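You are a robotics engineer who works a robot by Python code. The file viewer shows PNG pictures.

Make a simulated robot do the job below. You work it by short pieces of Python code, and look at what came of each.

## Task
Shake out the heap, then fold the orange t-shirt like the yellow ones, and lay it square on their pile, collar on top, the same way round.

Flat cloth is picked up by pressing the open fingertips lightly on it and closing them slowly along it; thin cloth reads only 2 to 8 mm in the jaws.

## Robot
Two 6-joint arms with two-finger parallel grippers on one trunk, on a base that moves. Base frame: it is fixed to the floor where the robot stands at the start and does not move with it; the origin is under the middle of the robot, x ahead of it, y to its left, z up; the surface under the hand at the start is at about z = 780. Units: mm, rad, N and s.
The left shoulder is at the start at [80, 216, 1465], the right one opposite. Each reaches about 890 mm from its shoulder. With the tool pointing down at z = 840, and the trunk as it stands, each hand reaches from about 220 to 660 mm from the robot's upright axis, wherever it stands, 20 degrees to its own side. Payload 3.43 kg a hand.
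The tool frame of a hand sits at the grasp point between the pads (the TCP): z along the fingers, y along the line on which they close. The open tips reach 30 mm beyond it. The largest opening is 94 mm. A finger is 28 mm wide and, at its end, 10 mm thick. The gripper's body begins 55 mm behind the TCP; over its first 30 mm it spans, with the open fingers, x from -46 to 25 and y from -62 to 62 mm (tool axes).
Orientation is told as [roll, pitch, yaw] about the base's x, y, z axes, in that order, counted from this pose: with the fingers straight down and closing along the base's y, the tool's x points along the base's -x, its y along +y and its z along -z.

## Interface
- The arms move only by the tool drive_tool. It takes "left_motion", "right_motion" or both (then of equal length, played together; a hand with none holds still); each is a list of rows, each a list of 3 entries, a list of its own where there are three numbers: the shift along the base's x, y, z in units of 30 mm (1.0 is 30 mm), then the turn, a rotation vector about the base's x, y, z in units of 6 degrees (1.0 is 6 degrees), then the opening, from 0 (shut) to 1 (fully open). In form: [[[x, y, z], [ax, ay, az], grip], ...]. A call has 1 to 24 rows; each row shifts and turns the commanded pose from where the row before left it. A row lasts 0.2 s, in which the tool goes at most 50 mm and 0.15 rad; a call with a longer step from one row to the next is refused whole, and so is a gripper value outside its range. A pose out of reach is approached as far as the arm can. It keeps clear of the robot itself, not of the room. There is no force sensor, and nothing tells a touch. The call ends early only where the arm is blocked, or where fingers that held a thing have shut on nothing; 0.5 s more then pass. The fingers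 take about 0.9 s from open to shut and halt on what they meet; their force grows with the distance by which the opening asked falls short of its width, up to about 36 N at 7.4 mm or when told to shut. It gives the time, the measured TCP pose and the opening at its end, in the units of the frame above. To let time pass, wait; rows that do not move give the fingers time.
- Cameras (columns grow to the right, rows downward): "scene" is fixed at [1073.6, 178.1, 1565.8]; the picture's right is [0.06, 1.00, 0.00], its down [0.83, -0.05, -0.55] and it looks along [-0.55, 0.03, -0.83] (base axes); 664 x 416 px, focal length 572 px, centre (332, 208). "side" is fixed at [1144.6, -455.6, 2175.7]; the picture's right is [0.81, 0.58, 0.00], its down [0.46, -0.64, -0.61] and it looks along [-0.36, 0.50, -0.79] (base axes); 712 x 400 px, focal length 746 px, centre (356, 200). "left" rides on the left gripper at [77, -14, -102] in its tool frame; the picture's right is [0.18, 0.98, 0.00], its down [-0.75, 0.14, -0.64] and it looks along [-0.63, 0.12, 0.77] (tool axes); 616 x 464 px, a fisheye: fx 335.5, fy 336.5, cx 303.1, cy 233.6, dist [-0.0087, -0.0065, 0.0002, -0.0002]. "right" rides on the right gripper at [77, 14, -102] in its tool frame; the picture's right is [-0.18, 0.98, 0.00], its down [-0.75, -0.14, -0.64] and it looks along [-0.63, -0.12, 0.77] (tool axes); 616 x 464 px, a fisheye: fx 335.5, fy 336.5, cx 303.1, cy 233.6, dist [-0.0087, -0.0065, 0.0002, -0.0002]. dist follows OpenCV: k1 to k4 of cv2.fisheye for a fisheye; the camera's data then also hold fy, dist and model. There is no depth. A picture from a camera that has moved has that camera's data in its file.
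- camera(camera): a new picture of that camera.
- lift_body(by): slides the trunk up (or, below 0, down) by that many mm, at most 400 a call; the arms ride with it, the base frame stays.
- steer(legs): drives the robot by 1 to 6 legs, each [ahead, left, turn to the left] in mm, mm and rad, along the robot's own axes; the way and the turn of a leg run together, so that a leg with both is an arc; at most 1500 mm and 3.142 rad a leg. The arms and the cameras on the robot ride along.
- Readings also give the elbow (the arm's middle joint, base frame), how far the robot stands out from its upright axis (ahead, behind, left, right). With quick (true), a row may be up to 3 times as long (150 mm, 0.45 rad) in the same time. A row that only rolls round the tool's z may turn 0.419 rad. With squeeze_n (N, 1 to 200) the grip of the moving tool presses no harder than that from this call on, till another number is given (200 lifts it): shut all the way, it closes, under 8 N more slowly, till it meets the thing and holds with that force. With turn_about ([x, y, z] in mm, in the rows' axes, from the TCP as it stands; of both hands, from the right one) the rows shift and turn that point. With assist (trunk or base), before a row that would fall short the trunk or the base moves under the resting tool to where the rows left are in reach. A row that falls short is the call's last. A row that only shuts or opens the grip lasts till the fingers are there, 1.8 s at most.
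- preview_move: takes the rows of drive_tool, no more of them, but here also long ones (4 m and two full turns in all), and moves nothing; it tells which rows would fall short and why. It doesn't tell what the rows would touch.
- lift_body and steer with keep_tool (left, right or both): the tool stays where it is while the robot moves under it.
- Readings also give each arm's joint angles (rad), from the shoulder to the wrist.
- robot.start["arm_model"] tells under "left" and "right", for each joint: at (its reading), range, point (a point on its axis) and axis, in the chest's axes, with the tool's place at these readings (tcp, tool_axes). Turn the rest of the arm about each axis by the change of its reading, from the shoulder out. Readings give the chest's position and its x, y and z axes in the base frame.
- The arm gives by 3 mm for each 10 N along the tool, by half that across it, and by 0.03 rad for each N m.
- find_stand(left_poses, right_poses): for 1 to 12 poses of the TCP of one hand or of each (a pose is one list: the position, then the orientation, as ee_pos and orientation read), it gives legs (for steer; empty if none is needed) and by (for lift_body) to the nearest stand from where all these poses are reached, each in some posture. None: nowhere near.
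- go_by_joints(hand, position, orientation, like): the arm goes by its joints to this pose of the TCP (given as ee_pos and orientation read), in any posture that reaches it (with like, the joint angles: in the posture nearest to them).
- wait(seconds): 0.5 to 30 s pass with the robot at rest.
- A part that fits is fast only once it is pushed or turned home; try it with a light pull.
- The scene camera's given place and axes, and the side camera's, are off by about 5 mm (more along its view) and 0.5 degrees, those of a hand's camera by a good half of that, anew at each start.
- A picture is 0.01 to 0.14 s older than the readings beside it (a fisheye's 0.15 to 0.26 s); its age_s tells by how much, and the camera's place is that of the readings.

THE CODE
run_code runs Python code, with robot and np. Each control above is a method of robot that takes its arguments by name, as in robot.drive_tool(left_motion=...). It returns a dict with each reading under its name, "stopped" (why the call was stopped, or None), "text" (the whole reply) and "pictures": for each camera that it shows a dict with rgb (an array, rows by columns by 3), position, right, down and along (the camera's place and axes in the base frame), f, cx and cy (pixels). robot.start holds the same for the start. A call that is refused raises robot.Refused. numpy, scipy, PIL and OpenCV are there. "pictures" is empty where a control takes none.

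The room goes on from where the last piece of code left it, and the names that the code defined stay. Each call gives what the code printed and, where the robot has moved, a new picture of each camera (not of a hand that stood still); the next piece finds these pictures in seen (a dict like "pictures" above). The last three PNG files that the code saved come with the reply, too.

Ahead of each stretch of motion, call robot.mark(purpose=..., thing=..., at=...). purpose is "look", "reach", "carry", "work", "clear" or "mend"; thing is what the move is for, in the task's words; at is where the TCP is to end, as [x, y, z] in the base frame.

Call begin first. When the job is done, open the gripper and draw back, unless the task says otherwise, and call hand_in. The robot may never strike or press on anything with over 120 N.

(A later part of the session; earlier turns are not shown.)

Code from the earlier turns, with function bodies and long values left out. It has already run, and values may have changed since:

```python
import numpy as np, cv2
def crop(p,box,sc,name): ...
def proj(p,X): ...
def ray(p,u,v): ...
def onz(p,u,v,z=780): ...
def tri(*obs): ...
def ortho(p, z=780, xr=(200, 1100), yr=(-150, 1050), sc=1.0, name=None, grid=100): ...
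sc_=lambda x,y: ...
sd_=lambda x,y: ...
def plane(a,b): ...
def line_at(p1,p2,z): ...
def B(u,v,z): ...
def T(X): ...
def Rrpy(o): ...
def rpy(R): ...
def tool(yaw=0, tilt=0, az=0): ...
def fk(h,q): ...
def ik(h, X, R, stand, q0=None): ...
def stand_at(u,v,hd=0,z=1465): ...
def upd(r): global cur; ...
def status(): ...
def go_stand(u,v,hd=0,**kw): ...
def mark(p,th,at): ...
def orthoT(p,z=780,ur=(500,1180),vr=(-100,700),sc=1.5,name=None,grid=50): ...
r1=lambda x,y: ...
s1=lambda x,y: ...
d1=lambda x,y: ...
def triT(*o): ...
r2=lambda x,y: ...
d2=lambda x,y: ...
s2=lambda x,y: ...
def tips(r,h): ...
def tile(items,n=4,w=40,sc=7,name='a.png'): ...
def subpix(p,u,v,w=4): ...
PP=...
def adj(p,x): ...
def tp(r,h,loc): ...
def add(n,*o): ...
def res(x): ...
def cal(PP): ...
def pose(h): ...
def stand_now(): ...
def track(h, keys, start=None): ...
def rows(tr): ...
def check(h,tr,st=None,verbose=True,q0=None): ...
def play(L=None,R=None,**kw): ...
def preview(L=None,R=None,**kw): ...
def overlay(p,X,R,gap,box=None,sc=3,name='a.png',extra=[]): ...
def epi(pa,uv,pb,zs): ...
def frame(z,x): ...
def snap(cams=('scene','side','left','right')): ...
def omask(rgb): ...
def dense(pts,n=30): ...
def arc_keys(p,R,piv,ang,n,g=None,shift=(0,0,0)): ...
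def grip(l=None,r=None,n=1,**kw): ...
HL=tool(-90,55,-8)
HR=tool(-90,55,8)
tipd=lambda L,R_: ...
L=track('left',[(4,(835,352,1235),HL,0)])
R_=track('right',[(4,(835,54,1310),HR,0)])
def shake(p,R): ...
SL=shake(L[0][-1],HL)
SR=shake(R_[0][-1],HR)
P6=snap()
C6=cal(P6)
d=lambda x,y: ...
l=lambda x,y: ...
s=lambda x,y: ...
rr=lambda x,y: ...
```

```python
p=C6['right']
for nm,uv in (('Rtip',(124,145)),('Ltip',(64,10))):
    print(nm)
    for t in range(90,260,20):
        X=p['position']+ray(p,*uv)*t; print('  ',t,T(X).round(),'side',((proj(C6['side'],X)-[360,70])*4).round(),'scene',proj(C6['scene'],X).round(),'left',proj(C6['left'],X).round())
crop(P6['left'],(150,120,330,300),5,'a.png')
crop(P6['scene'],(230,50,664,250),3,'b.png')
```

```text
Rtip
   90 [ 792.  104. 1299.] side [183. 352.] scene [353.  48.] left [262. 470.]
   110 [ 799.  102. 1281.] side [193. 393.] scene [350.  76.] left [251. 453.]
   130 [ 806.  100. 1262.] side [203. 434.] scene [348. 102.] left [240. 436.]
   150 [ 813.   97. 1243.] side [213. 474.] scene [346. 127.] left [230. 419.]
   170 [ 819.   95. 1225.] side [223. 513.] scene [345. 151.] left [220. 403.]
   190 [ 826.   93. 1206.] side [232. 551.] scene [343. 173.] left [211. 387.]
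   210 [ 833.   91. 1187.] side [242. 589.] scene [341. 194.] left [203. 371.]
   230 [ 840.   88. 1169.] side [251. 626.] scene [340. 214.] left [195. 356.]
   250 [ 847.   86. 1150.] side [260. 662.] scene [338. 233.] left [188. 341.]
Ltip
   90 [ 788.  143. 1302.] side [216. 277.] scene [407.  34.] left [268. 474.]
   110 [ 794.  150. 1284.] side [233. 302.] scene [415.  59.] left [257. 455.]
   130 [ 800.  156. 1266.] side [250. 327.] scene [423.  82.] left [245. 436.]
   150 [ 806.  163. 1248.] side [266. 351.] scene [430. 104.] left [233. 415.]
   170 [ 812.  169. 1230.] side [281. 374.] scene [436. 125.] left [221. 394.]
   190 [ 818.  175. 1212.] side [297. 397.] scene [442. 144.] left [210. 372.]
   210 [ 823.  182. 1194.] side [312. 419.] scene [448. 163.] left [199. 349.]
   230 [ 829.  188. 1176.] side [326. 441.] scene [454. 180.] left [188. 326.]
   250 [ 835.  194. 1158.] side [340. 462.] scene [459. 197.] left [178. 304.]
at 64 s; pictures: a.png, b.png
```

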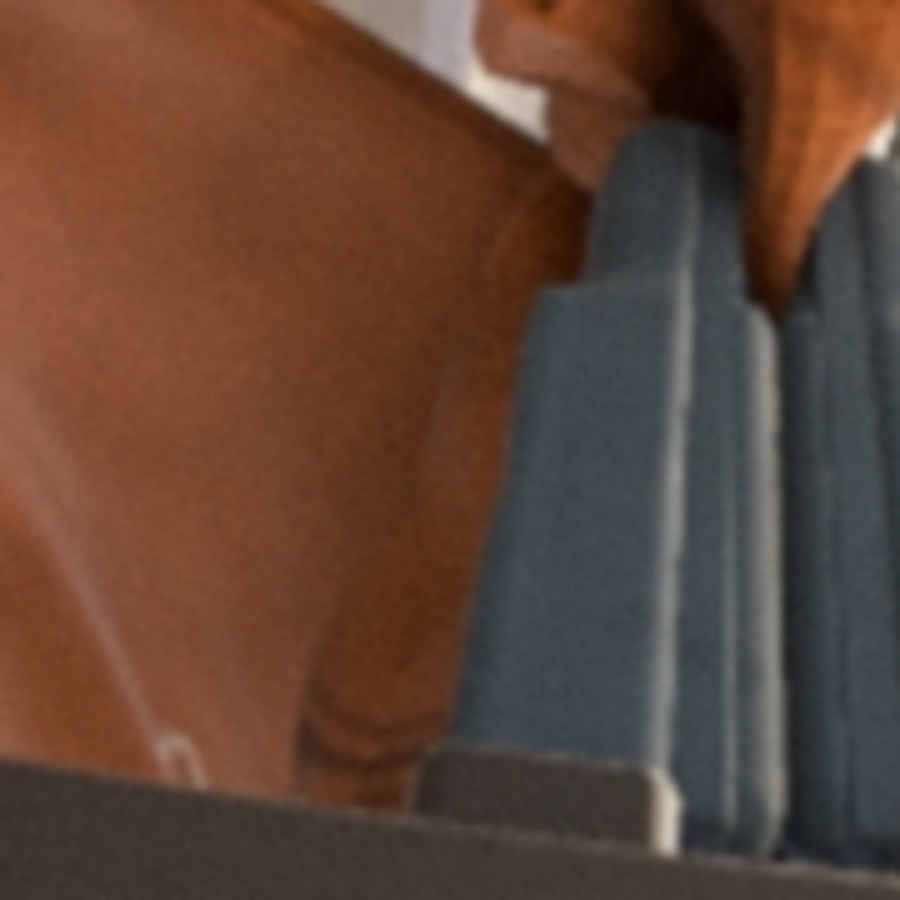

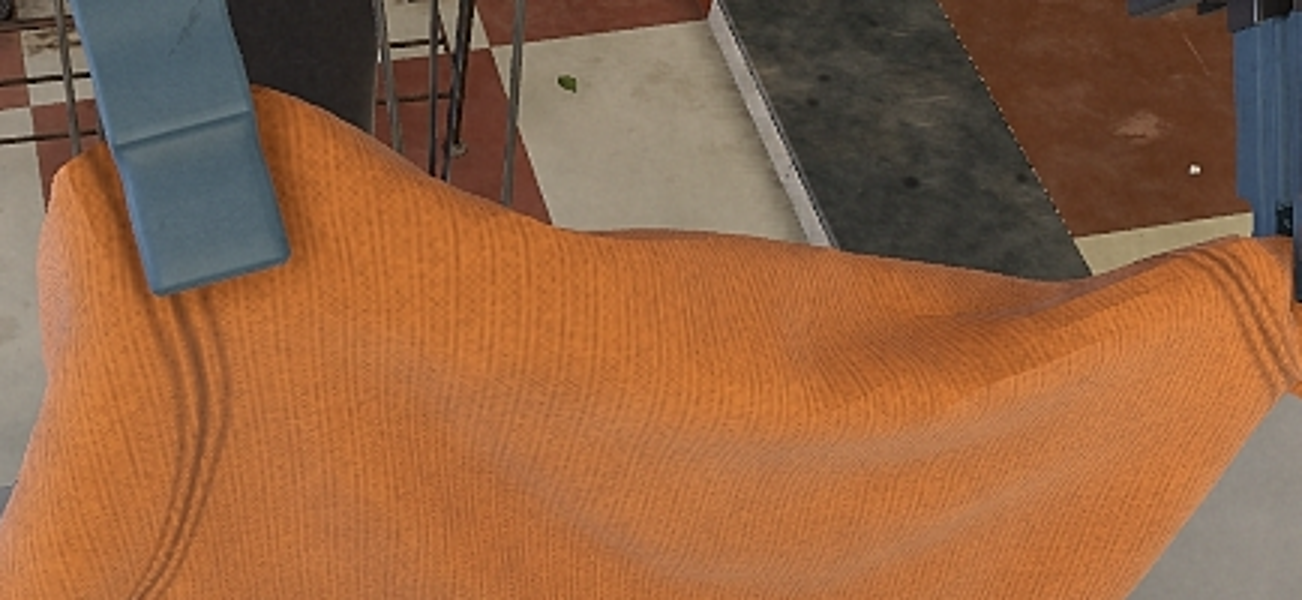

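```python
ZT=780
def tcp(tip,R,d=25): return np.array(tip,float)-d*T(R[:,2])
HL2=tool(-90,52,-8); HR2=tool(-90,52,8)
kr=[(4,(975,470)),(8,(1062,400)),(12,(930,300)),(15,(822,220)),(18,(744,160)),(21,(685,110)),(24,(655,72))]
off=[(0,-80),(0,-85),(8,-85),(25,-81),(45,-72),(68,-42),(85,0)]
KR=[];KL=[]
for (t,(u,h)),(du,dh) in zip(kr,off):
    KR.append((t,tcp((u,57,ZT+h),HR2),HR2,0)); dv=np.sqrt(303**2-du**2-dh**2)
    KL.append((t,tcp((u+du,57+dv,ZT+h+dh),HL2),HL2,0))
L=track('left',KL); R_=track('right',KR)
check('left',L);check('right',R_); print(tipd(L,R_)); preview(L,R_)
```

```text
left rows 24 max step 48.4 0.013 ik err 0.0 at 6 max dq 0.15 q end [-0.14 -0.31  0.    1.63  0.01 -0.41 -1.44] min elbow z 1101.0
right rows 24 max step 50.6 0.014 ik err 0.0 at 7 max dq 0.14 q end [-0.42 -0.5   0.    1.75 -0.56 -0.42  2.4 ] min elbow z 1101.0
[303. 303. 303. 304. 304. 304. 304. 304. 304. 304. 304. 304. 304. 304.
 304. 304. 304. 304. 304. 304. 304. 304. 304. 304. 304.]
every row is in reach
at 65 s; pictures: scene, side
```

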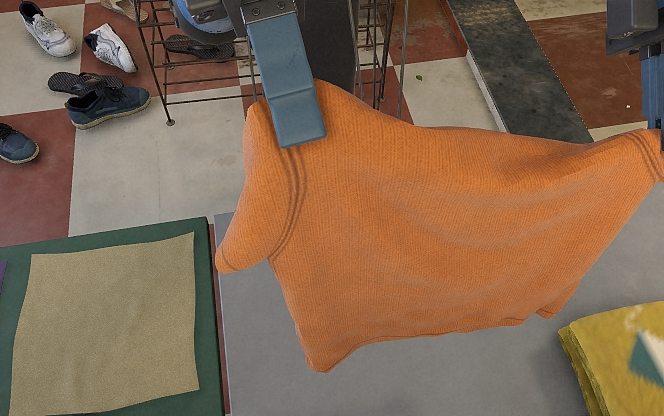

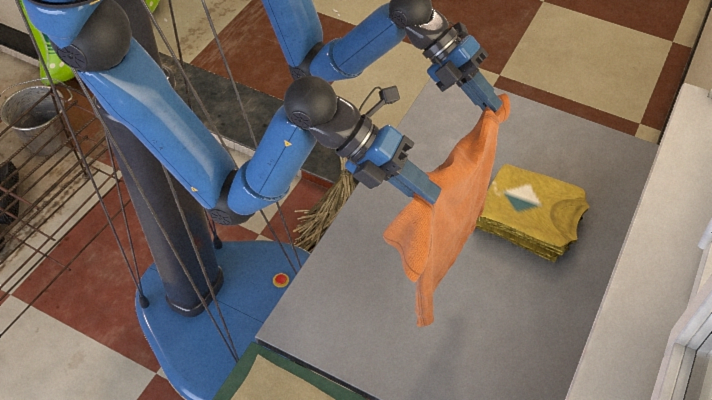

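```python
ts=[4,8,13,17,20,23,26]
KR=[(t,)+k[1:] for t,k in zip(ts,KR)]; KL=[(t,)+k[1:] for t,k in zip(ts,KL)]
L=track('left',KL); R_=track('right',KR)
check('left',L);check('right',R_)
def part(tr,a,b): return tr[0][a:b+1],tr[1][a:b+1],tr[2][a:b+1]
mark('carry','orange t-shirt (lay it flat)',R_[0][-1])
play(part(L,0,7),part(R_,0,7)); play(part(L,7,26),part(R_,7,26)); status()
```

```text
left rows 26 max step 38.4 0.013 ik err 0.0 at 11 max dq 0.15 q end [-0.14 -0.31  0.    1.63  0.01 -0.41 -1.44] min elbow z 1101.0
right rows 26 max step 40.4 0.014 ik err 0.0 at 17 max dq 0.14 q end [-0.42 -0.5   0.    1.75 -0.56 -0.42  2.4 ] min elbow z 1101.0
left off [-1.3 -0.5  0.6] 0.2
right off [-1.1 -0.4  0.9] 0.2
left off [-1.7 -0.2  0.8] 0.2
right off [-2.6 -0.5  1.3] 0.2
left T [718.8 350.4 868.2] z-axis [ 0.78 -0.11 -0.62] y-axis [0.62 0.05 0.78] gap 4.2 q [-0.14 -0.32  0.    1.64 -0.   -0.42 -1.43] elb [ 264.  414. 1109.]
right T [632.8  53.7 868.7] z-axis [ 0.78  0.11 -0.61] y-axis [ 0.62 -0.05  0.78] gap 6.7 q [-0.42 -0.51  0.    1.76 -0.56 -0.41  2.4 ] elb [ 208.  -86. 1131.]
base T [259. 187.   0.] -0.0 chest 1464.7 t 71.6
at 72 s; pictures: scene, right, left, side
```

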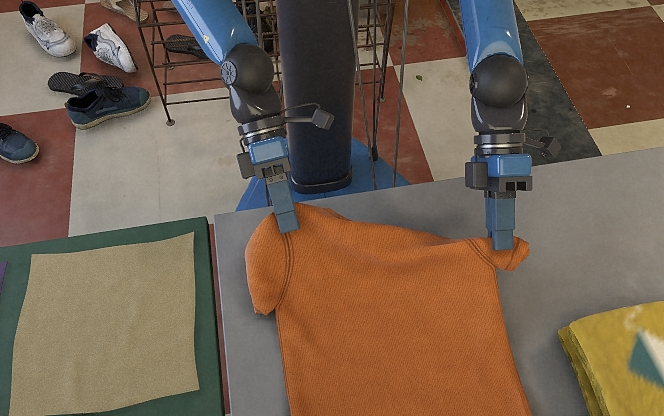

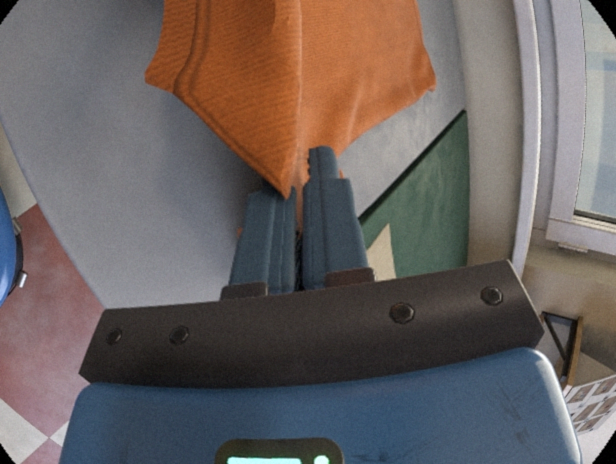

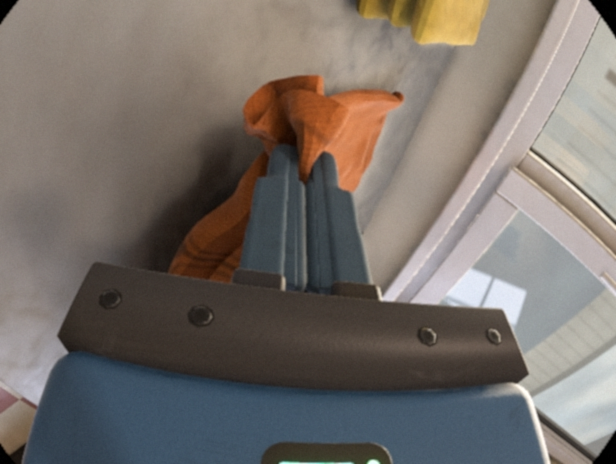

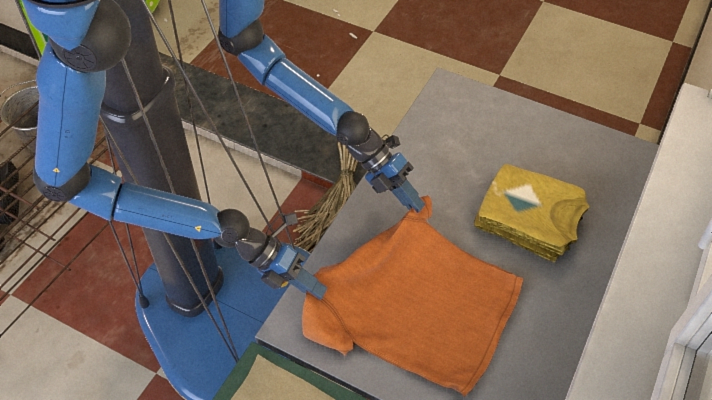

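```python
P7=snap(); C7=cal(P7)
orthoT(C7['side'],z=784,ur=(540,1100),vr=(-100,480),sc=1.8,name='a.png')
crop(P7['scene'],(230,180,560,340),3.6,'b.png')
crop(P7['side'],(290,180,450,370),5,'c.png')
p=C7['right']
for t in range(110,220,15):
    X=p['position']+ray(p,146,80)*t; print('  ',t,T(X).round(),'scene',((proj(C7['scene'],X)-[230,180])*3.6).round(),'side',((proj(C7['side'],X)-[290,180])*5).round())
```

```text
110 [606. 118. 847.] scene [343.  63.] side [127. 417.]
   125 [612. 118. 833.] scene [347.  92.] side [142. 439.]
   140 [618. 118. 820.] scene [351. 122.] side [156. 461.]
   155 [624. 119. 806.] scene [355. 150.] side [170. 483.]
   170 [630. 119. 792.] scene [358. 178.] side [183. 505.]
   185 [636. 120. 779.] scene [362. 206.] side [197. 526.]
   200 [643. 120. 765.] scene [365. 233.] side [210. 548.]
   215 [649. 121. 751.] scene [369. 259.] side [224. 569.]
at 72 s; pictures: a.png, b.png, c.png
```

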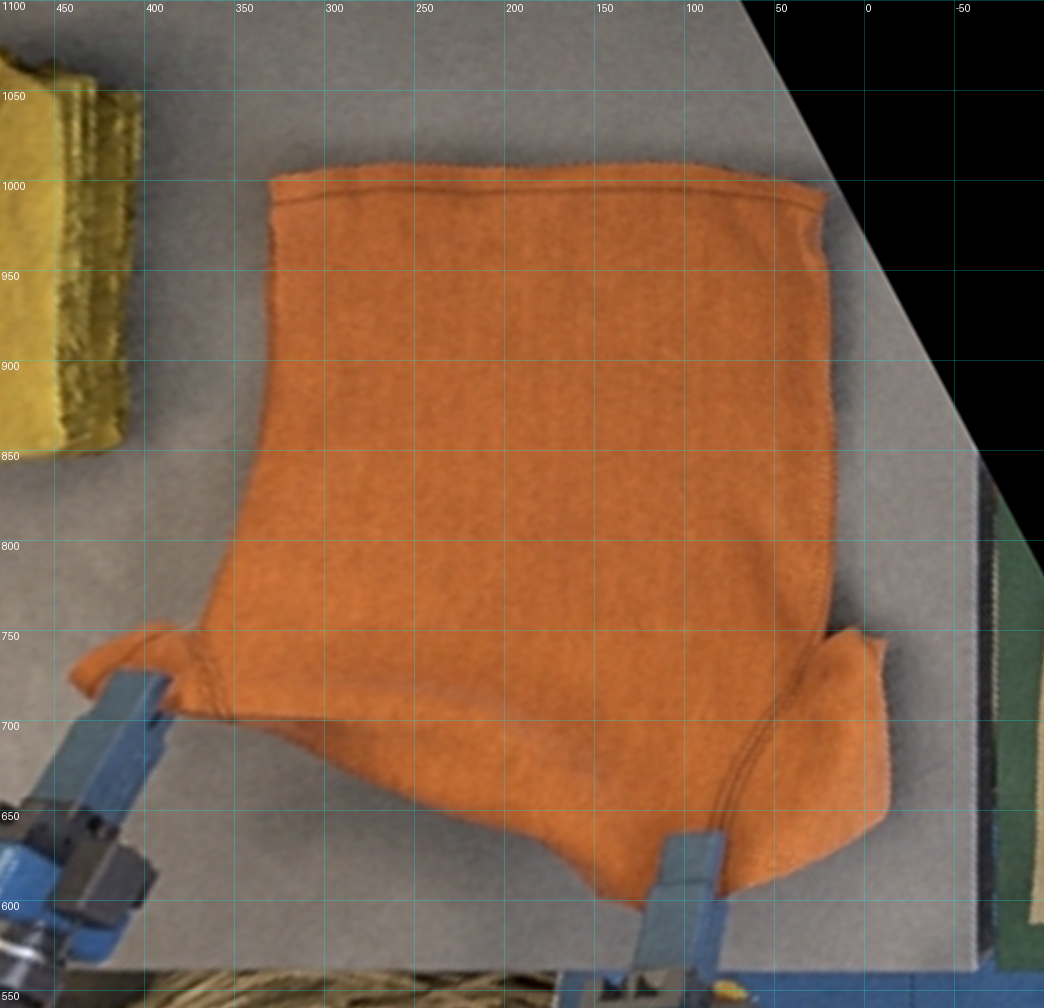

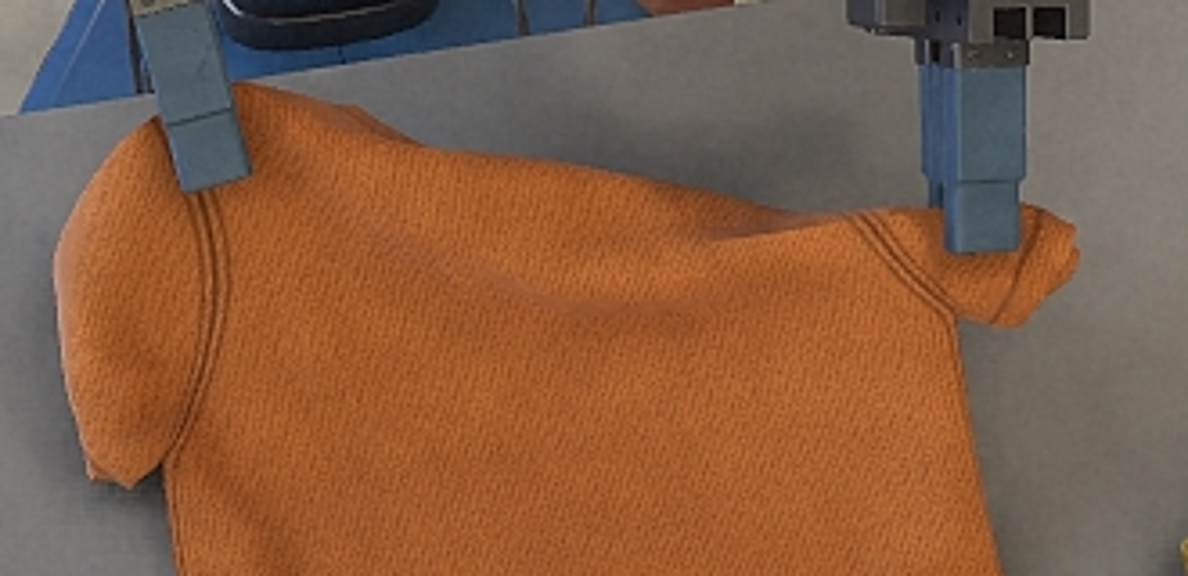

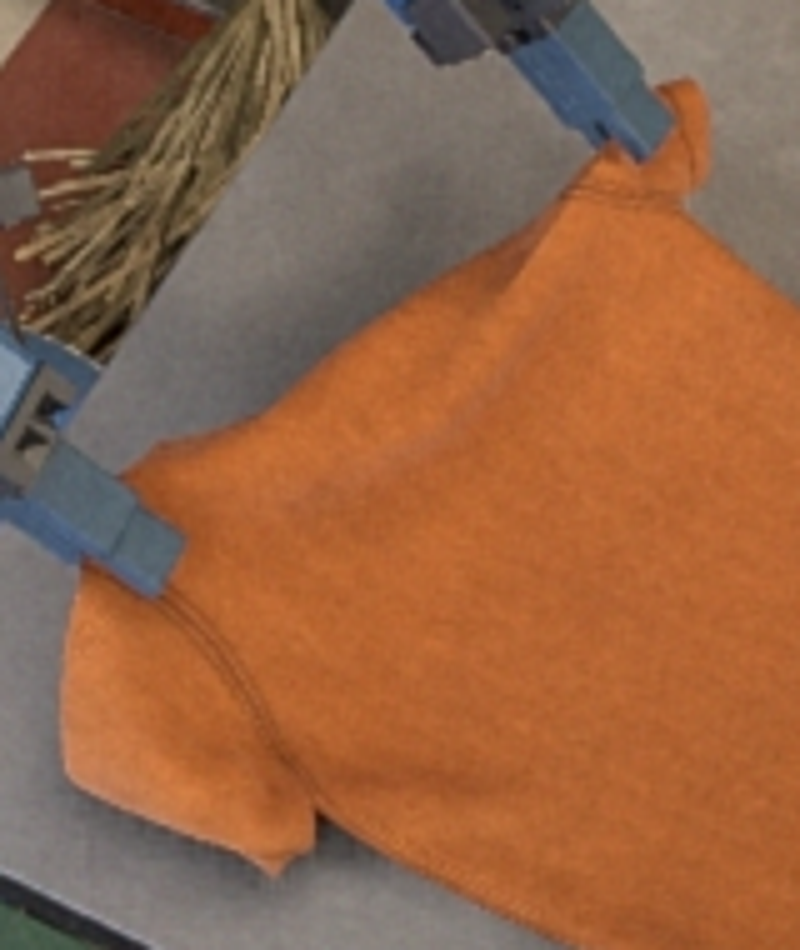

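```python
crop(P7['left'],(130,60,420,300),4,'a.png')
crop(P7['right'],(110,0,460,240),3.2,'b.png')
p=C7['left']
for uv in ((172,268),(185,238),(205,217),(232,195)):
    print(uv,[T(onz(p,*uv,z)).round() for z in (785,800,820,840)])
p=C7['right']
for uv in ((160,40),(163,2)):
    print(uv,[T(onz(p,*uv,z)).round() for z in (785,800,820,840)])
```

```text
(172, 268) [array([714., 236., 785.]), array([705., 260., 800.]), array([693., 292., 820.]), array([681., 323., 840.])]
(185, 238) [array([727., 260., 785.]), array([717., 281., 800.]), array([703., 309., 820.]), array([688., 337., 840.])]
(205, 217) [array([745., 269., 785.]), array([732., 289., 800.]), array([715., 315., 820.]), array([698., 342., 840.])]
(232, 195) [array([769., 277., 785.]), array([754., 296., 800.]), array([733., 321., 820.]), array([712., 346., 840.])]
(160, 40) [array([648., 137., 785.]), array([640., 135., 800.]), array([630., 132., 820.]), array([619., 130., 840.])]
(163, 2) [array([657., 158., 785.]), array([648., 154., 800.]), array([636., 149., 820.]), array([624., 143., 840.])]
at 72 s; pictures: a.png, b.png
```

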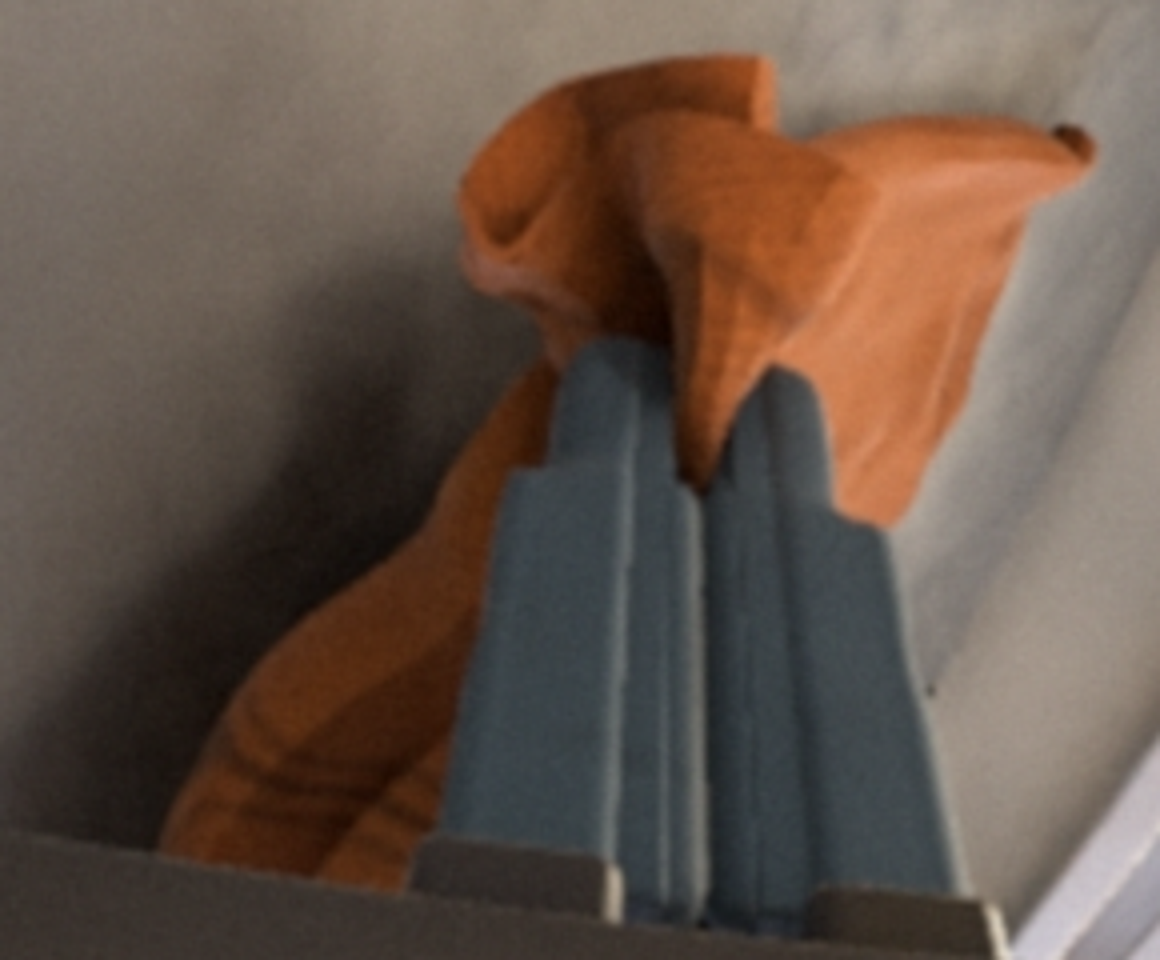

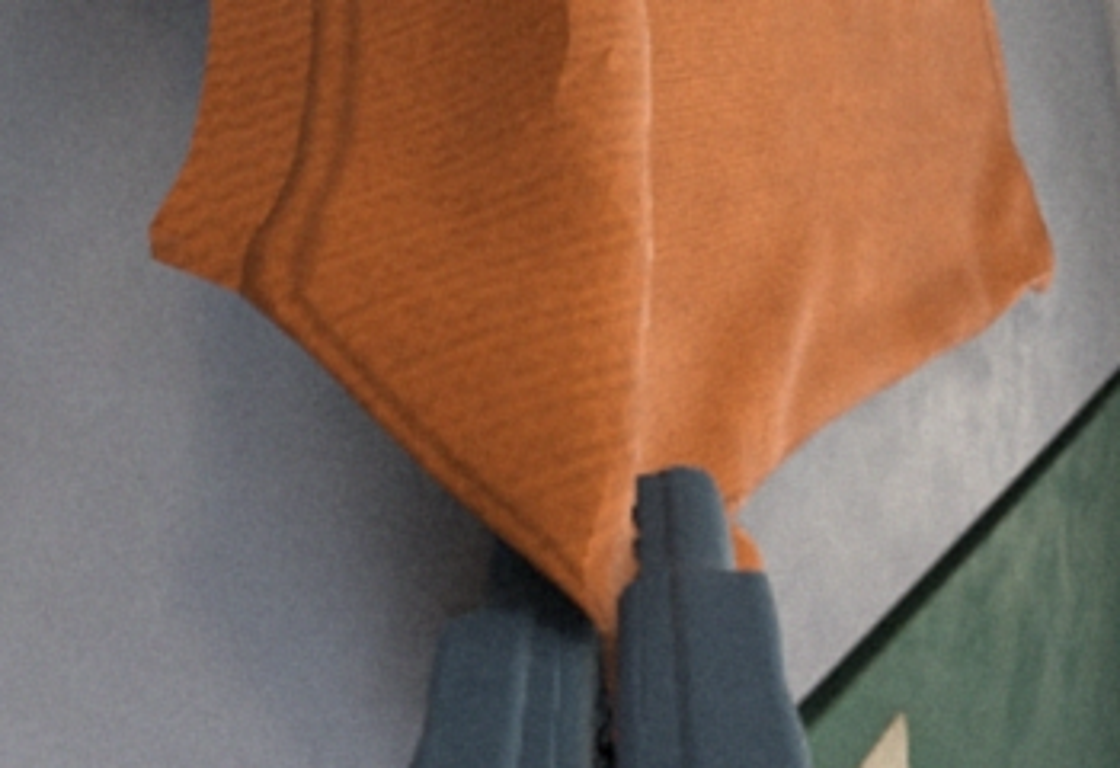

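```python
kk=[(5,(672,898),tool(-90,25,-8)),(8,(692,880),tool(-90,8,-8)),(11,(716,838),tool(-90,-5,-8)),(14,(716,803),tool(-90,-8,-8))]
KR=[(t,tcp((u,57,z),HR2),HR2,0) for t,(u,z),_ in kk]
KL=[(t,tcp((u+82,57+288,z+(6 if t<12 else 0)),Rl),Rl,0) for t,(u,z),Rl in kk]
L=track('left',KL); R_=track('right',KR)
check('left',L);check('right',R_); print(tipd(L,R_))
print(robot.preview_move(left_motion=rows(L),right_motion=rows(R_))['text'])
```

```text
left rows 14 max step 20.6 0.099 ik err 0.0 at 8 max dq 0.21 q end [-0.13  0.49  0.    0.78 -0.   -1.4  -1.44] min elbow z 1101.0
right rows 14 max step 18.4 0.001 ik err 0.0 at 12 max dq 0.08 q end [-0.3  -0.29  0.    1.45 -0.46 -0.28  2.25] min elbow z 1107.0
[305. 303. 303. 302. 301. 301. 301. 301. 301. 301. 301. 301. 301. 301.
 301.]
every row is in reach
at 72 s; pictures: scene, side
```

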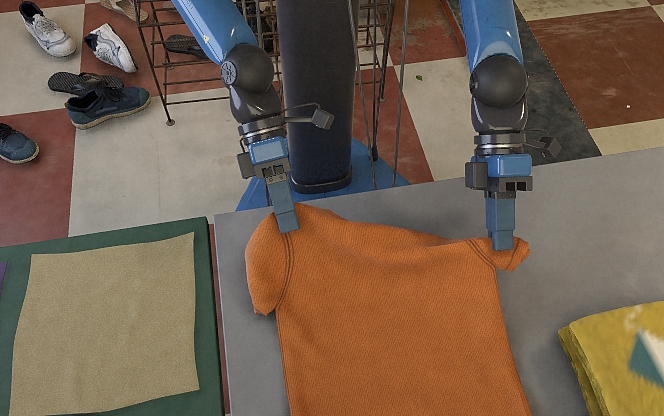

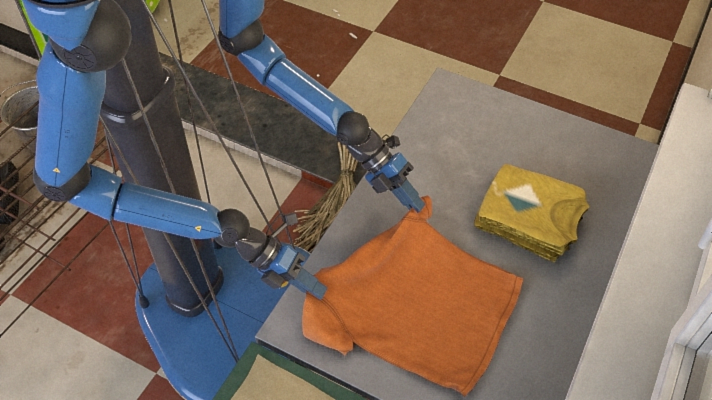

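```python
mark('carry','orange t-shirt (lay it flat)',R_[0][-1])
play(part(L,0,7),part(R_,0,7)); status()
```

```text
left off [ 1.6 -0.5  0.7] 0.2
right off [ 0.7  0.3 -0.5] 0.3
left T [762.4 345.2 919. ] z-axis [ 0.23 -0.03 -0.97] y-axis [0.97 0.01 0.23] gap 4.1 q [-0.14  0.06  0.    1.67 -0.   -1.49 -1.43] elb [ 397.  396. 1105.]
right T [665.9  54.5 903.3] z-axis [ 0.78  0.11 -0.62] y-axis [ 0.62 -0.05  0.78] gap 6.7 q [-0.35 -0.47  0.    1.85 -0.34 -0.52  2.14] elb [ 218.  -72. 1124.]
base T [259. 187.   0.] -0.0 chest 1464.7 t 74.6
at 75 s; pictures: scene, right, left, side
```

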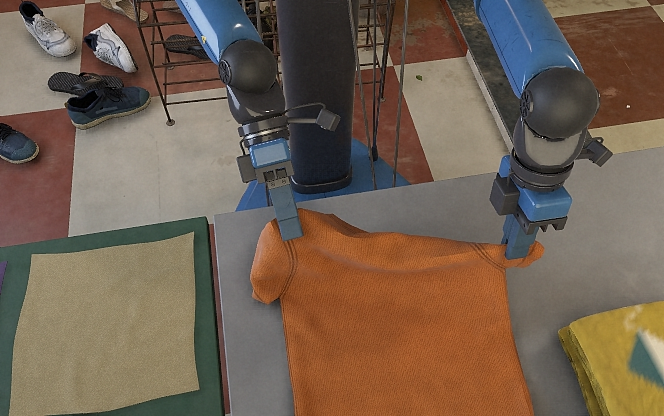

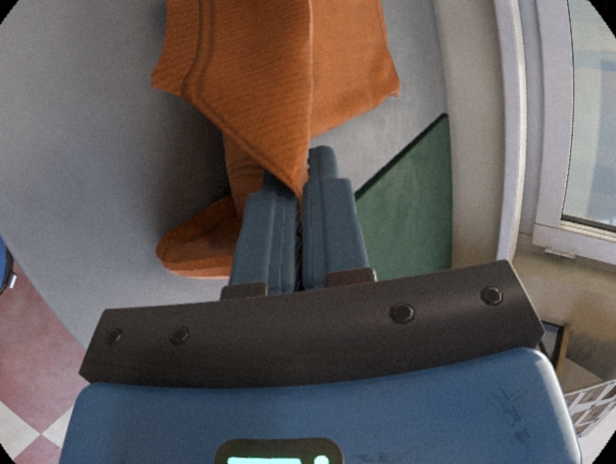

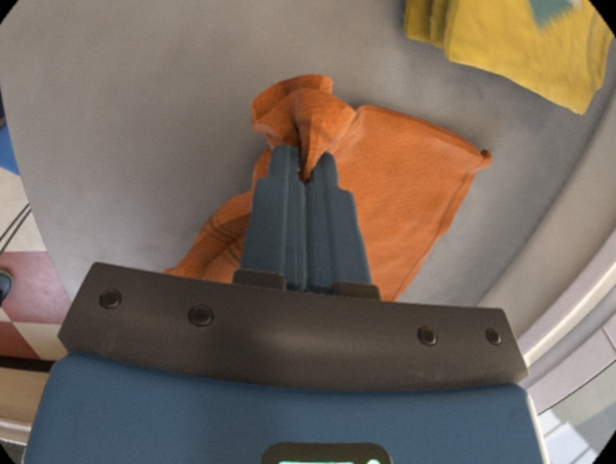

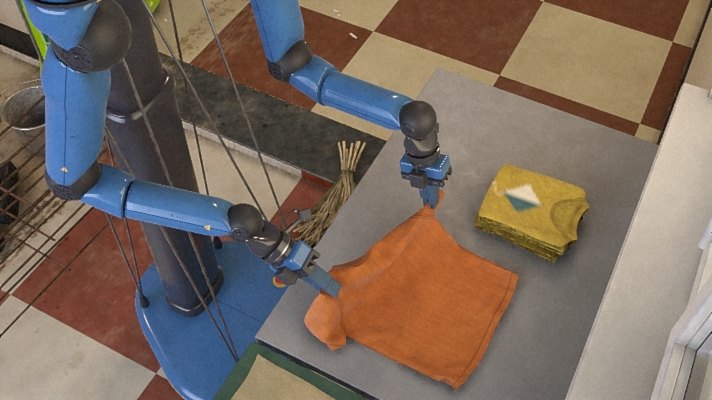

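```python
kk=[(2,(692,862),tool(-90,2,-8)),(5,(722,828),tool(-90,-8,-8)),(7,(728,804),tool(-90,-10,-8))]
KR=[(t,tcp((u,57,z),HR2),HR2,0) for t,(u,z),_ in kk]
KL=[(t,tcp((u+82,57+287,z+(8 if t<7 else 2)),Rl),Rl,0) for t,(u,z),Rl in kk]
L=track('left',KL); R_=track('right',KR)
check('left',L);check('right',R_)
play(L,R_); status()
```

```text
left rows 7 max step 17.6 0.102 ik err 0.0 at 3 max dq 0.19 q end [-0.13  0.59  0.    0.61 -0.   -1.37 -1.44] min elbow z 1105.0
right rows 7 max step 16.6 0.002 ik err 0.0 at 6 max dq 0.07 q end [-0.28 -0.27  0.    1.43 -0.41 -0.28  2.19] min elbow z 1106.0
left off [-0.3  0.4 -0.1] 0.2
right off [-0.3  0.   0.2] 0.4
left T [814.  343.8 830.5] z-axis [-0.17  0.02 -0.98] y-axis [ 0.99  0.   -0.17] gap 4.1 q [-0.13  0.58  0.    0.61  0.   -1.37 -1.45] elb [ 569.  375. 1183.]
right T [708.2  54.3 819.6] z-axis [ 0.78  0.11 -0.62] y-axis [ 0.63 -0.06  0.78] gap 6.6 q [-0.27 -0.27  0.    1.44 -0.37 -0.29  2.15] elb [ 282.  -45. 1106.]
base T [259. 187.   0.] -0.0 chest 1464.7 t 80.1
at 80 s; pictures: scene, right, left, side
```

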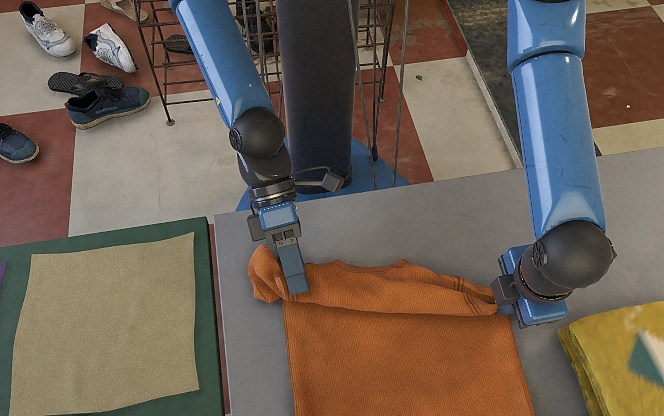

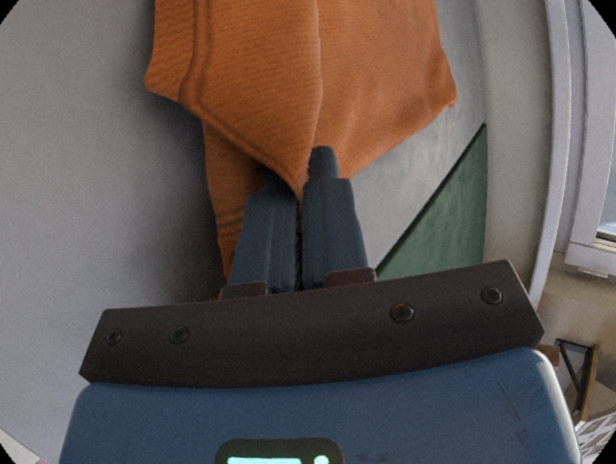

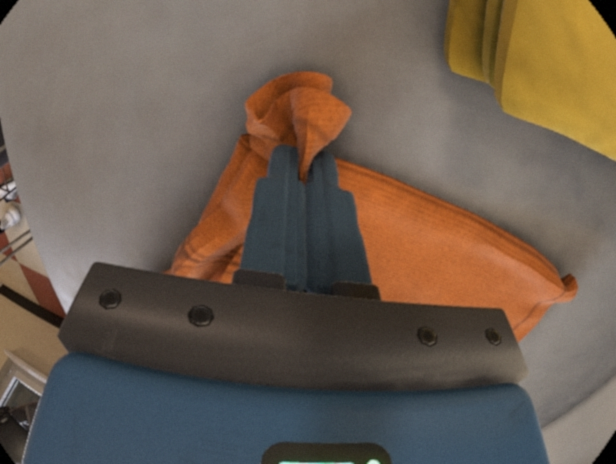

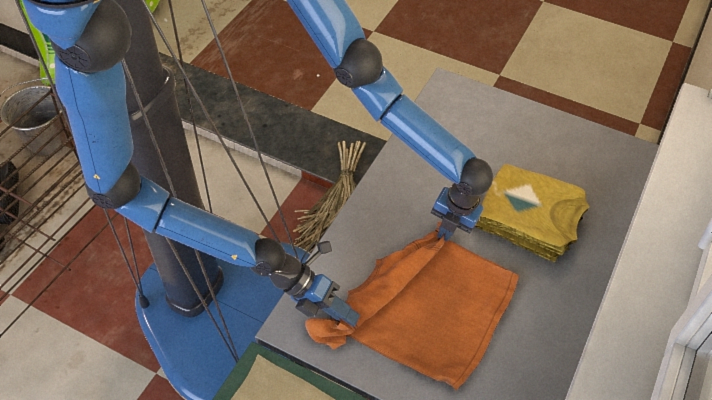

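```python
P8=dict(seen); C8=cal(P8)
crop(P8['scene'],(230,220,560,350),3.8,'a.png')
crop(P8['side'],(290,200,490,370),5,'b.png')
d=lambda x,y:(C8['side'],x,y); s=lambda x,y:(C8['scene'],x,y); rr=lambda x,y:(C8['right'],x,y)
print('Rtip',triT(rr(146,84),s(336,259),d(351,291)))
print('Ltip',triT(s(404,258.5),d(377,260)))
```

```text
Rtip (array([685.4, 119.2, 792.5]), array([3.1, 1.2, 3.9]))
Ltip (array([699.7, 222.6, 785.7]), array([0.7, 0.7]))
at 80 s; pictures: a.png, b.png
```

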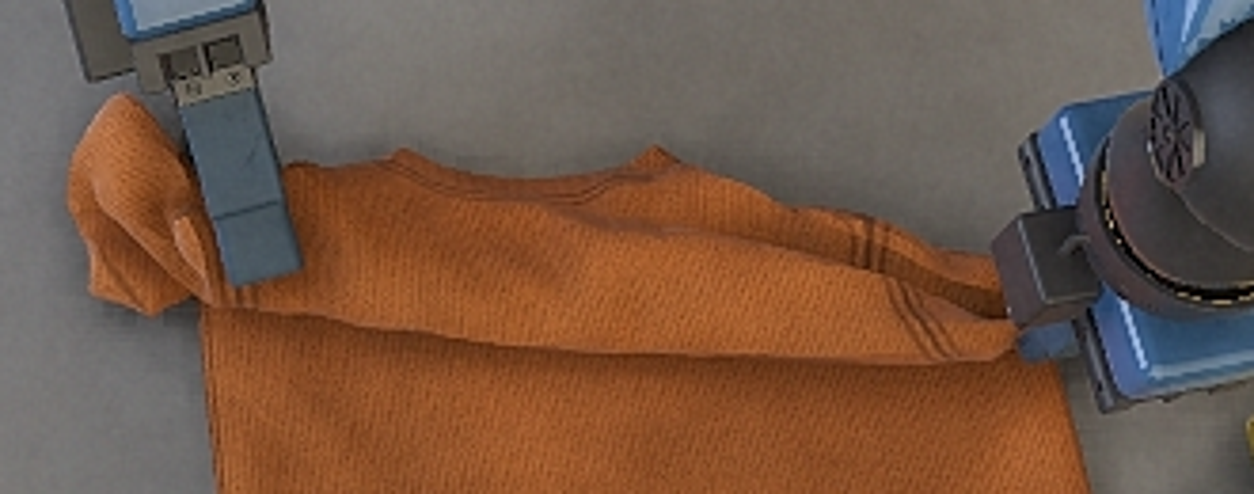

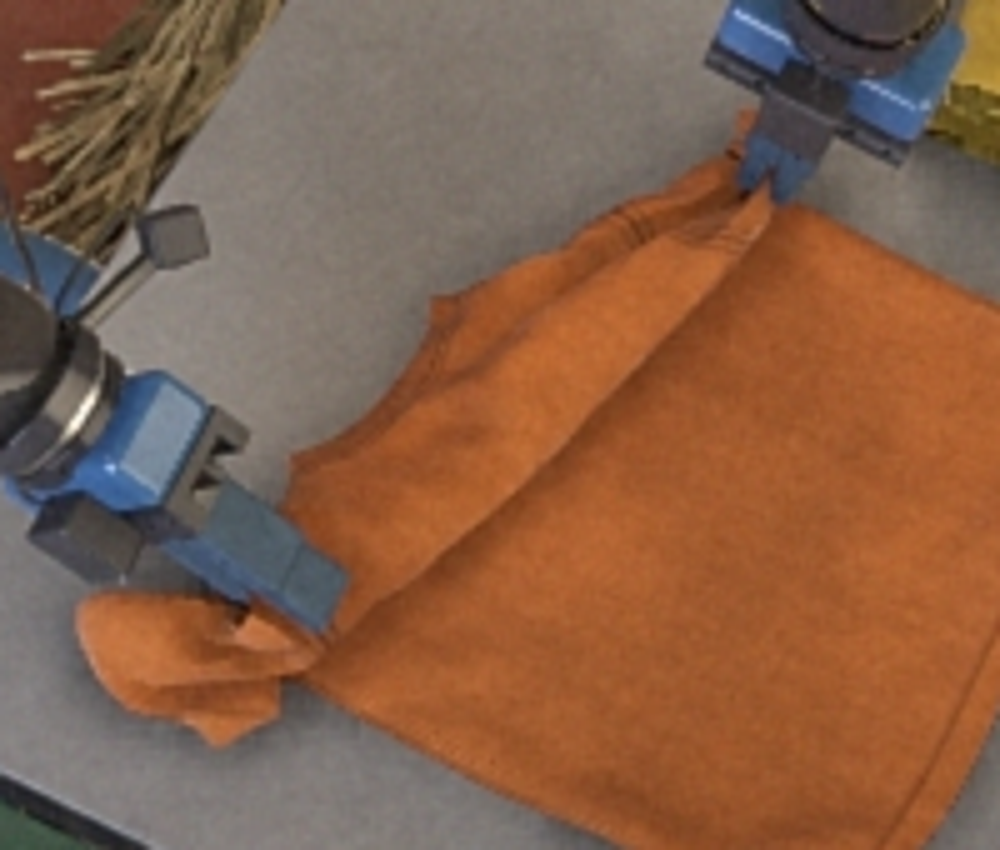

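```python
Rl=tool(-90,-10,-8)
R_=track('right',[(2,tcp((712,57,804),HR2),HR2,0),(8,tcp((628,55,801),HR2),HR2,0),(9,tcp((618,55,801),HR2),HR2,0)])
L=track('left',[(2,tcp((794,345,805),Rl),Rl,0),(8,tcp((706,347,798),Rl),Rl,0),(9,tcp((696,347,797),Rl),Rl,0)])
check('left',L);check('right',R_); print(tipd(L,R_))
mark('carry','orange t-shirt (lay it flat)',R_[0][-1])
play(L,R_); status()
C=cal(seen); orthoT(C['side'],z=785,ur=(540,1100),vr=(-100,480),sc=1.8,name='a.png'); crop(seen['scene'],(220,170,560,340),3.6,'b.png')
```

```text
left rows 9 max step 16.7 0.002 ik err 0.0 at 5 max dq 0.09 q end [-0.16  0.16  0.    1.25  0.   -1.58 -1.42] min elbow z 1113.0
right rows 9 max step 15.7 0.004 ik err 0.0 at 6 max dq 0.12 q end [-0.53 -0.51  0.    1.57 -1.03 -0.36  2.96] min elbow z 1106.0
[301. 301. 301. 302. 302. 303. 303. 304. 304. 304.]
left off [-1.4  0.3 -0.8] 0.2
right off [ 0.2 -0.3  0.4] 0.3
left T [698.9 346.7 820.8] z-axis [-0.17  0.02 -0.98] y-axis [ 0.99  0.   -0.17] gap 4.1 q [-0.15  0.15  0.    1.25  0.01 -1.58 -1.42] elb [ 431.  389. 1112.]
right T [598.7  51.9 816.8] z-axis [ 0.78  0.11 -0.61] y-axis [ 0.62 -0.05  0.78] gap 6.6 q [-0.53 -0.51  0.    1.57 -1.04 -0.36  2.97] elb [ 215. -101. 1131.]
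base T [259. 187.   0.] -0.0 chest 1464.7 t 83.0
at 83 s; pictures: scene, right, left, side, a.png, b.png
```

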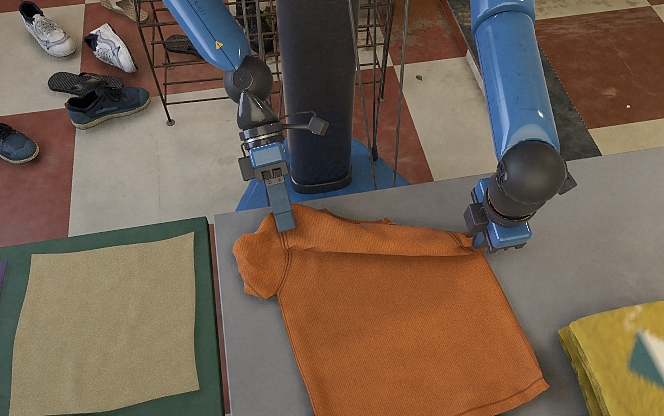

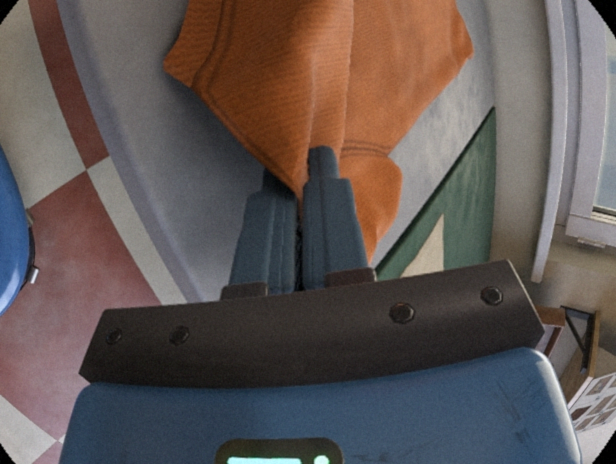

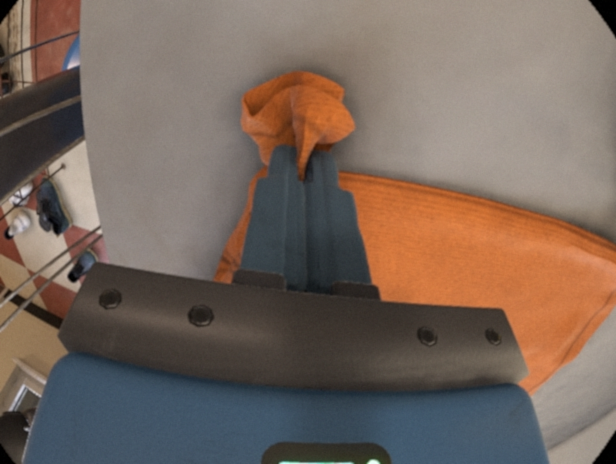

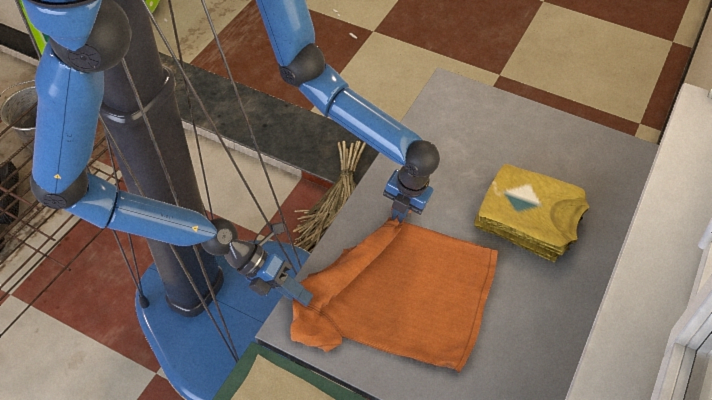

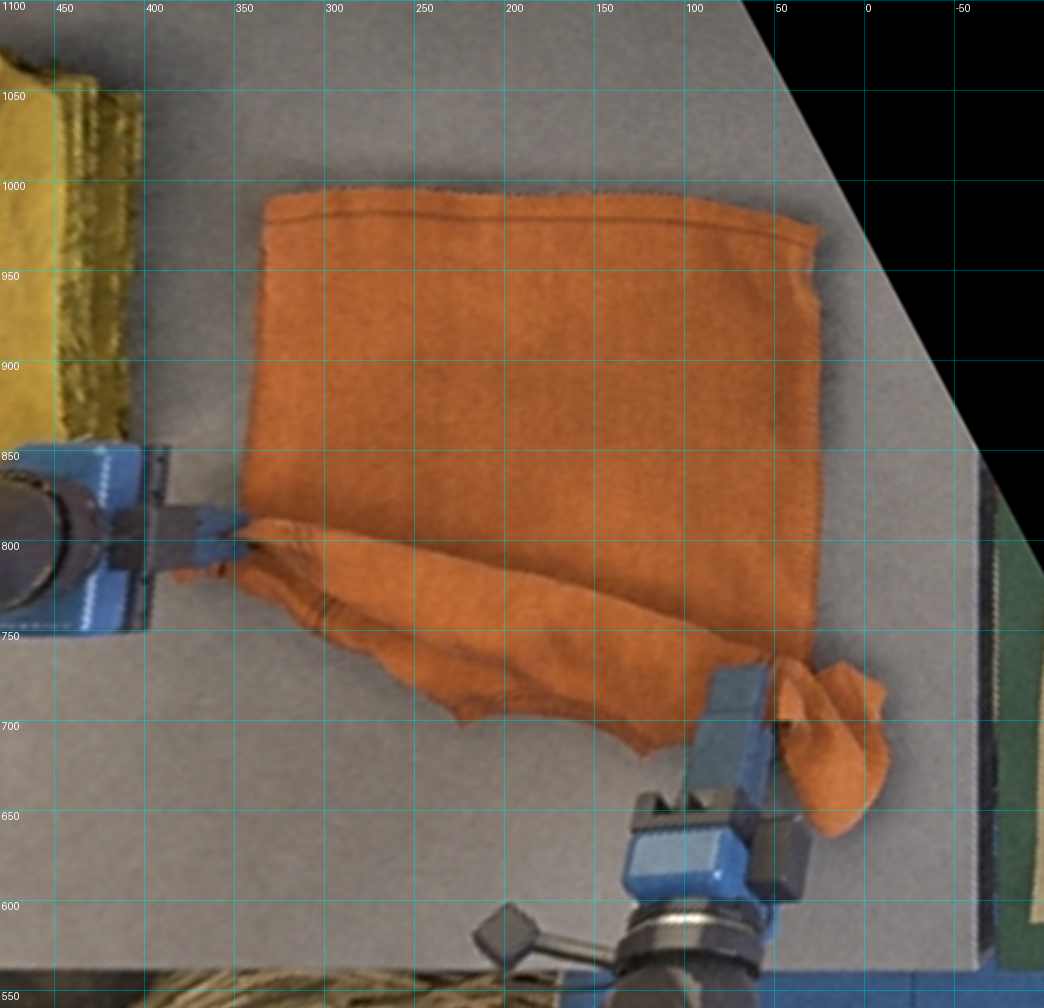

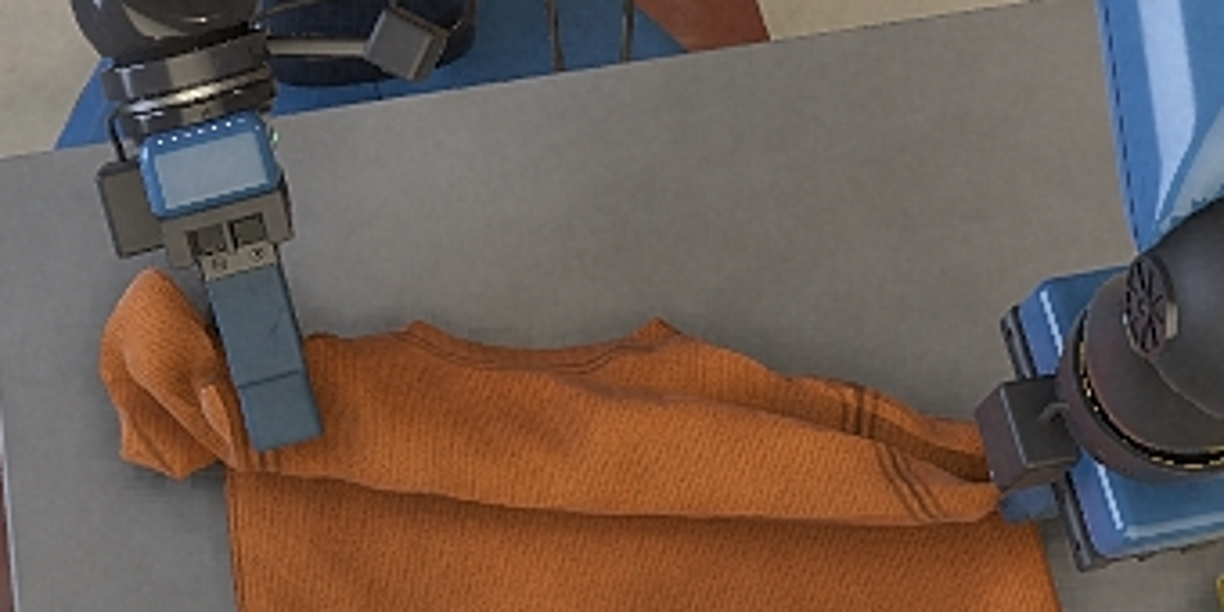

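```python
def views(z=785,ur=(540,1100),vr=(-100,480),sc=1.8):
    global PP,C
    PP=snap(); C=cal(PP)
    orthoT(C['side'],z=z,ur=ur,vr=vr,sc=sc,name='a.png'); orthoT(C['scene'],z=z,ur=ur,vr=vr,sc=sc,name='b.png')
views(); crop(PP['scene'],(220,170,560,340),3.6,'c.png')
```

```text
at 87 s; pictures: a.png, b.png, c.png
```

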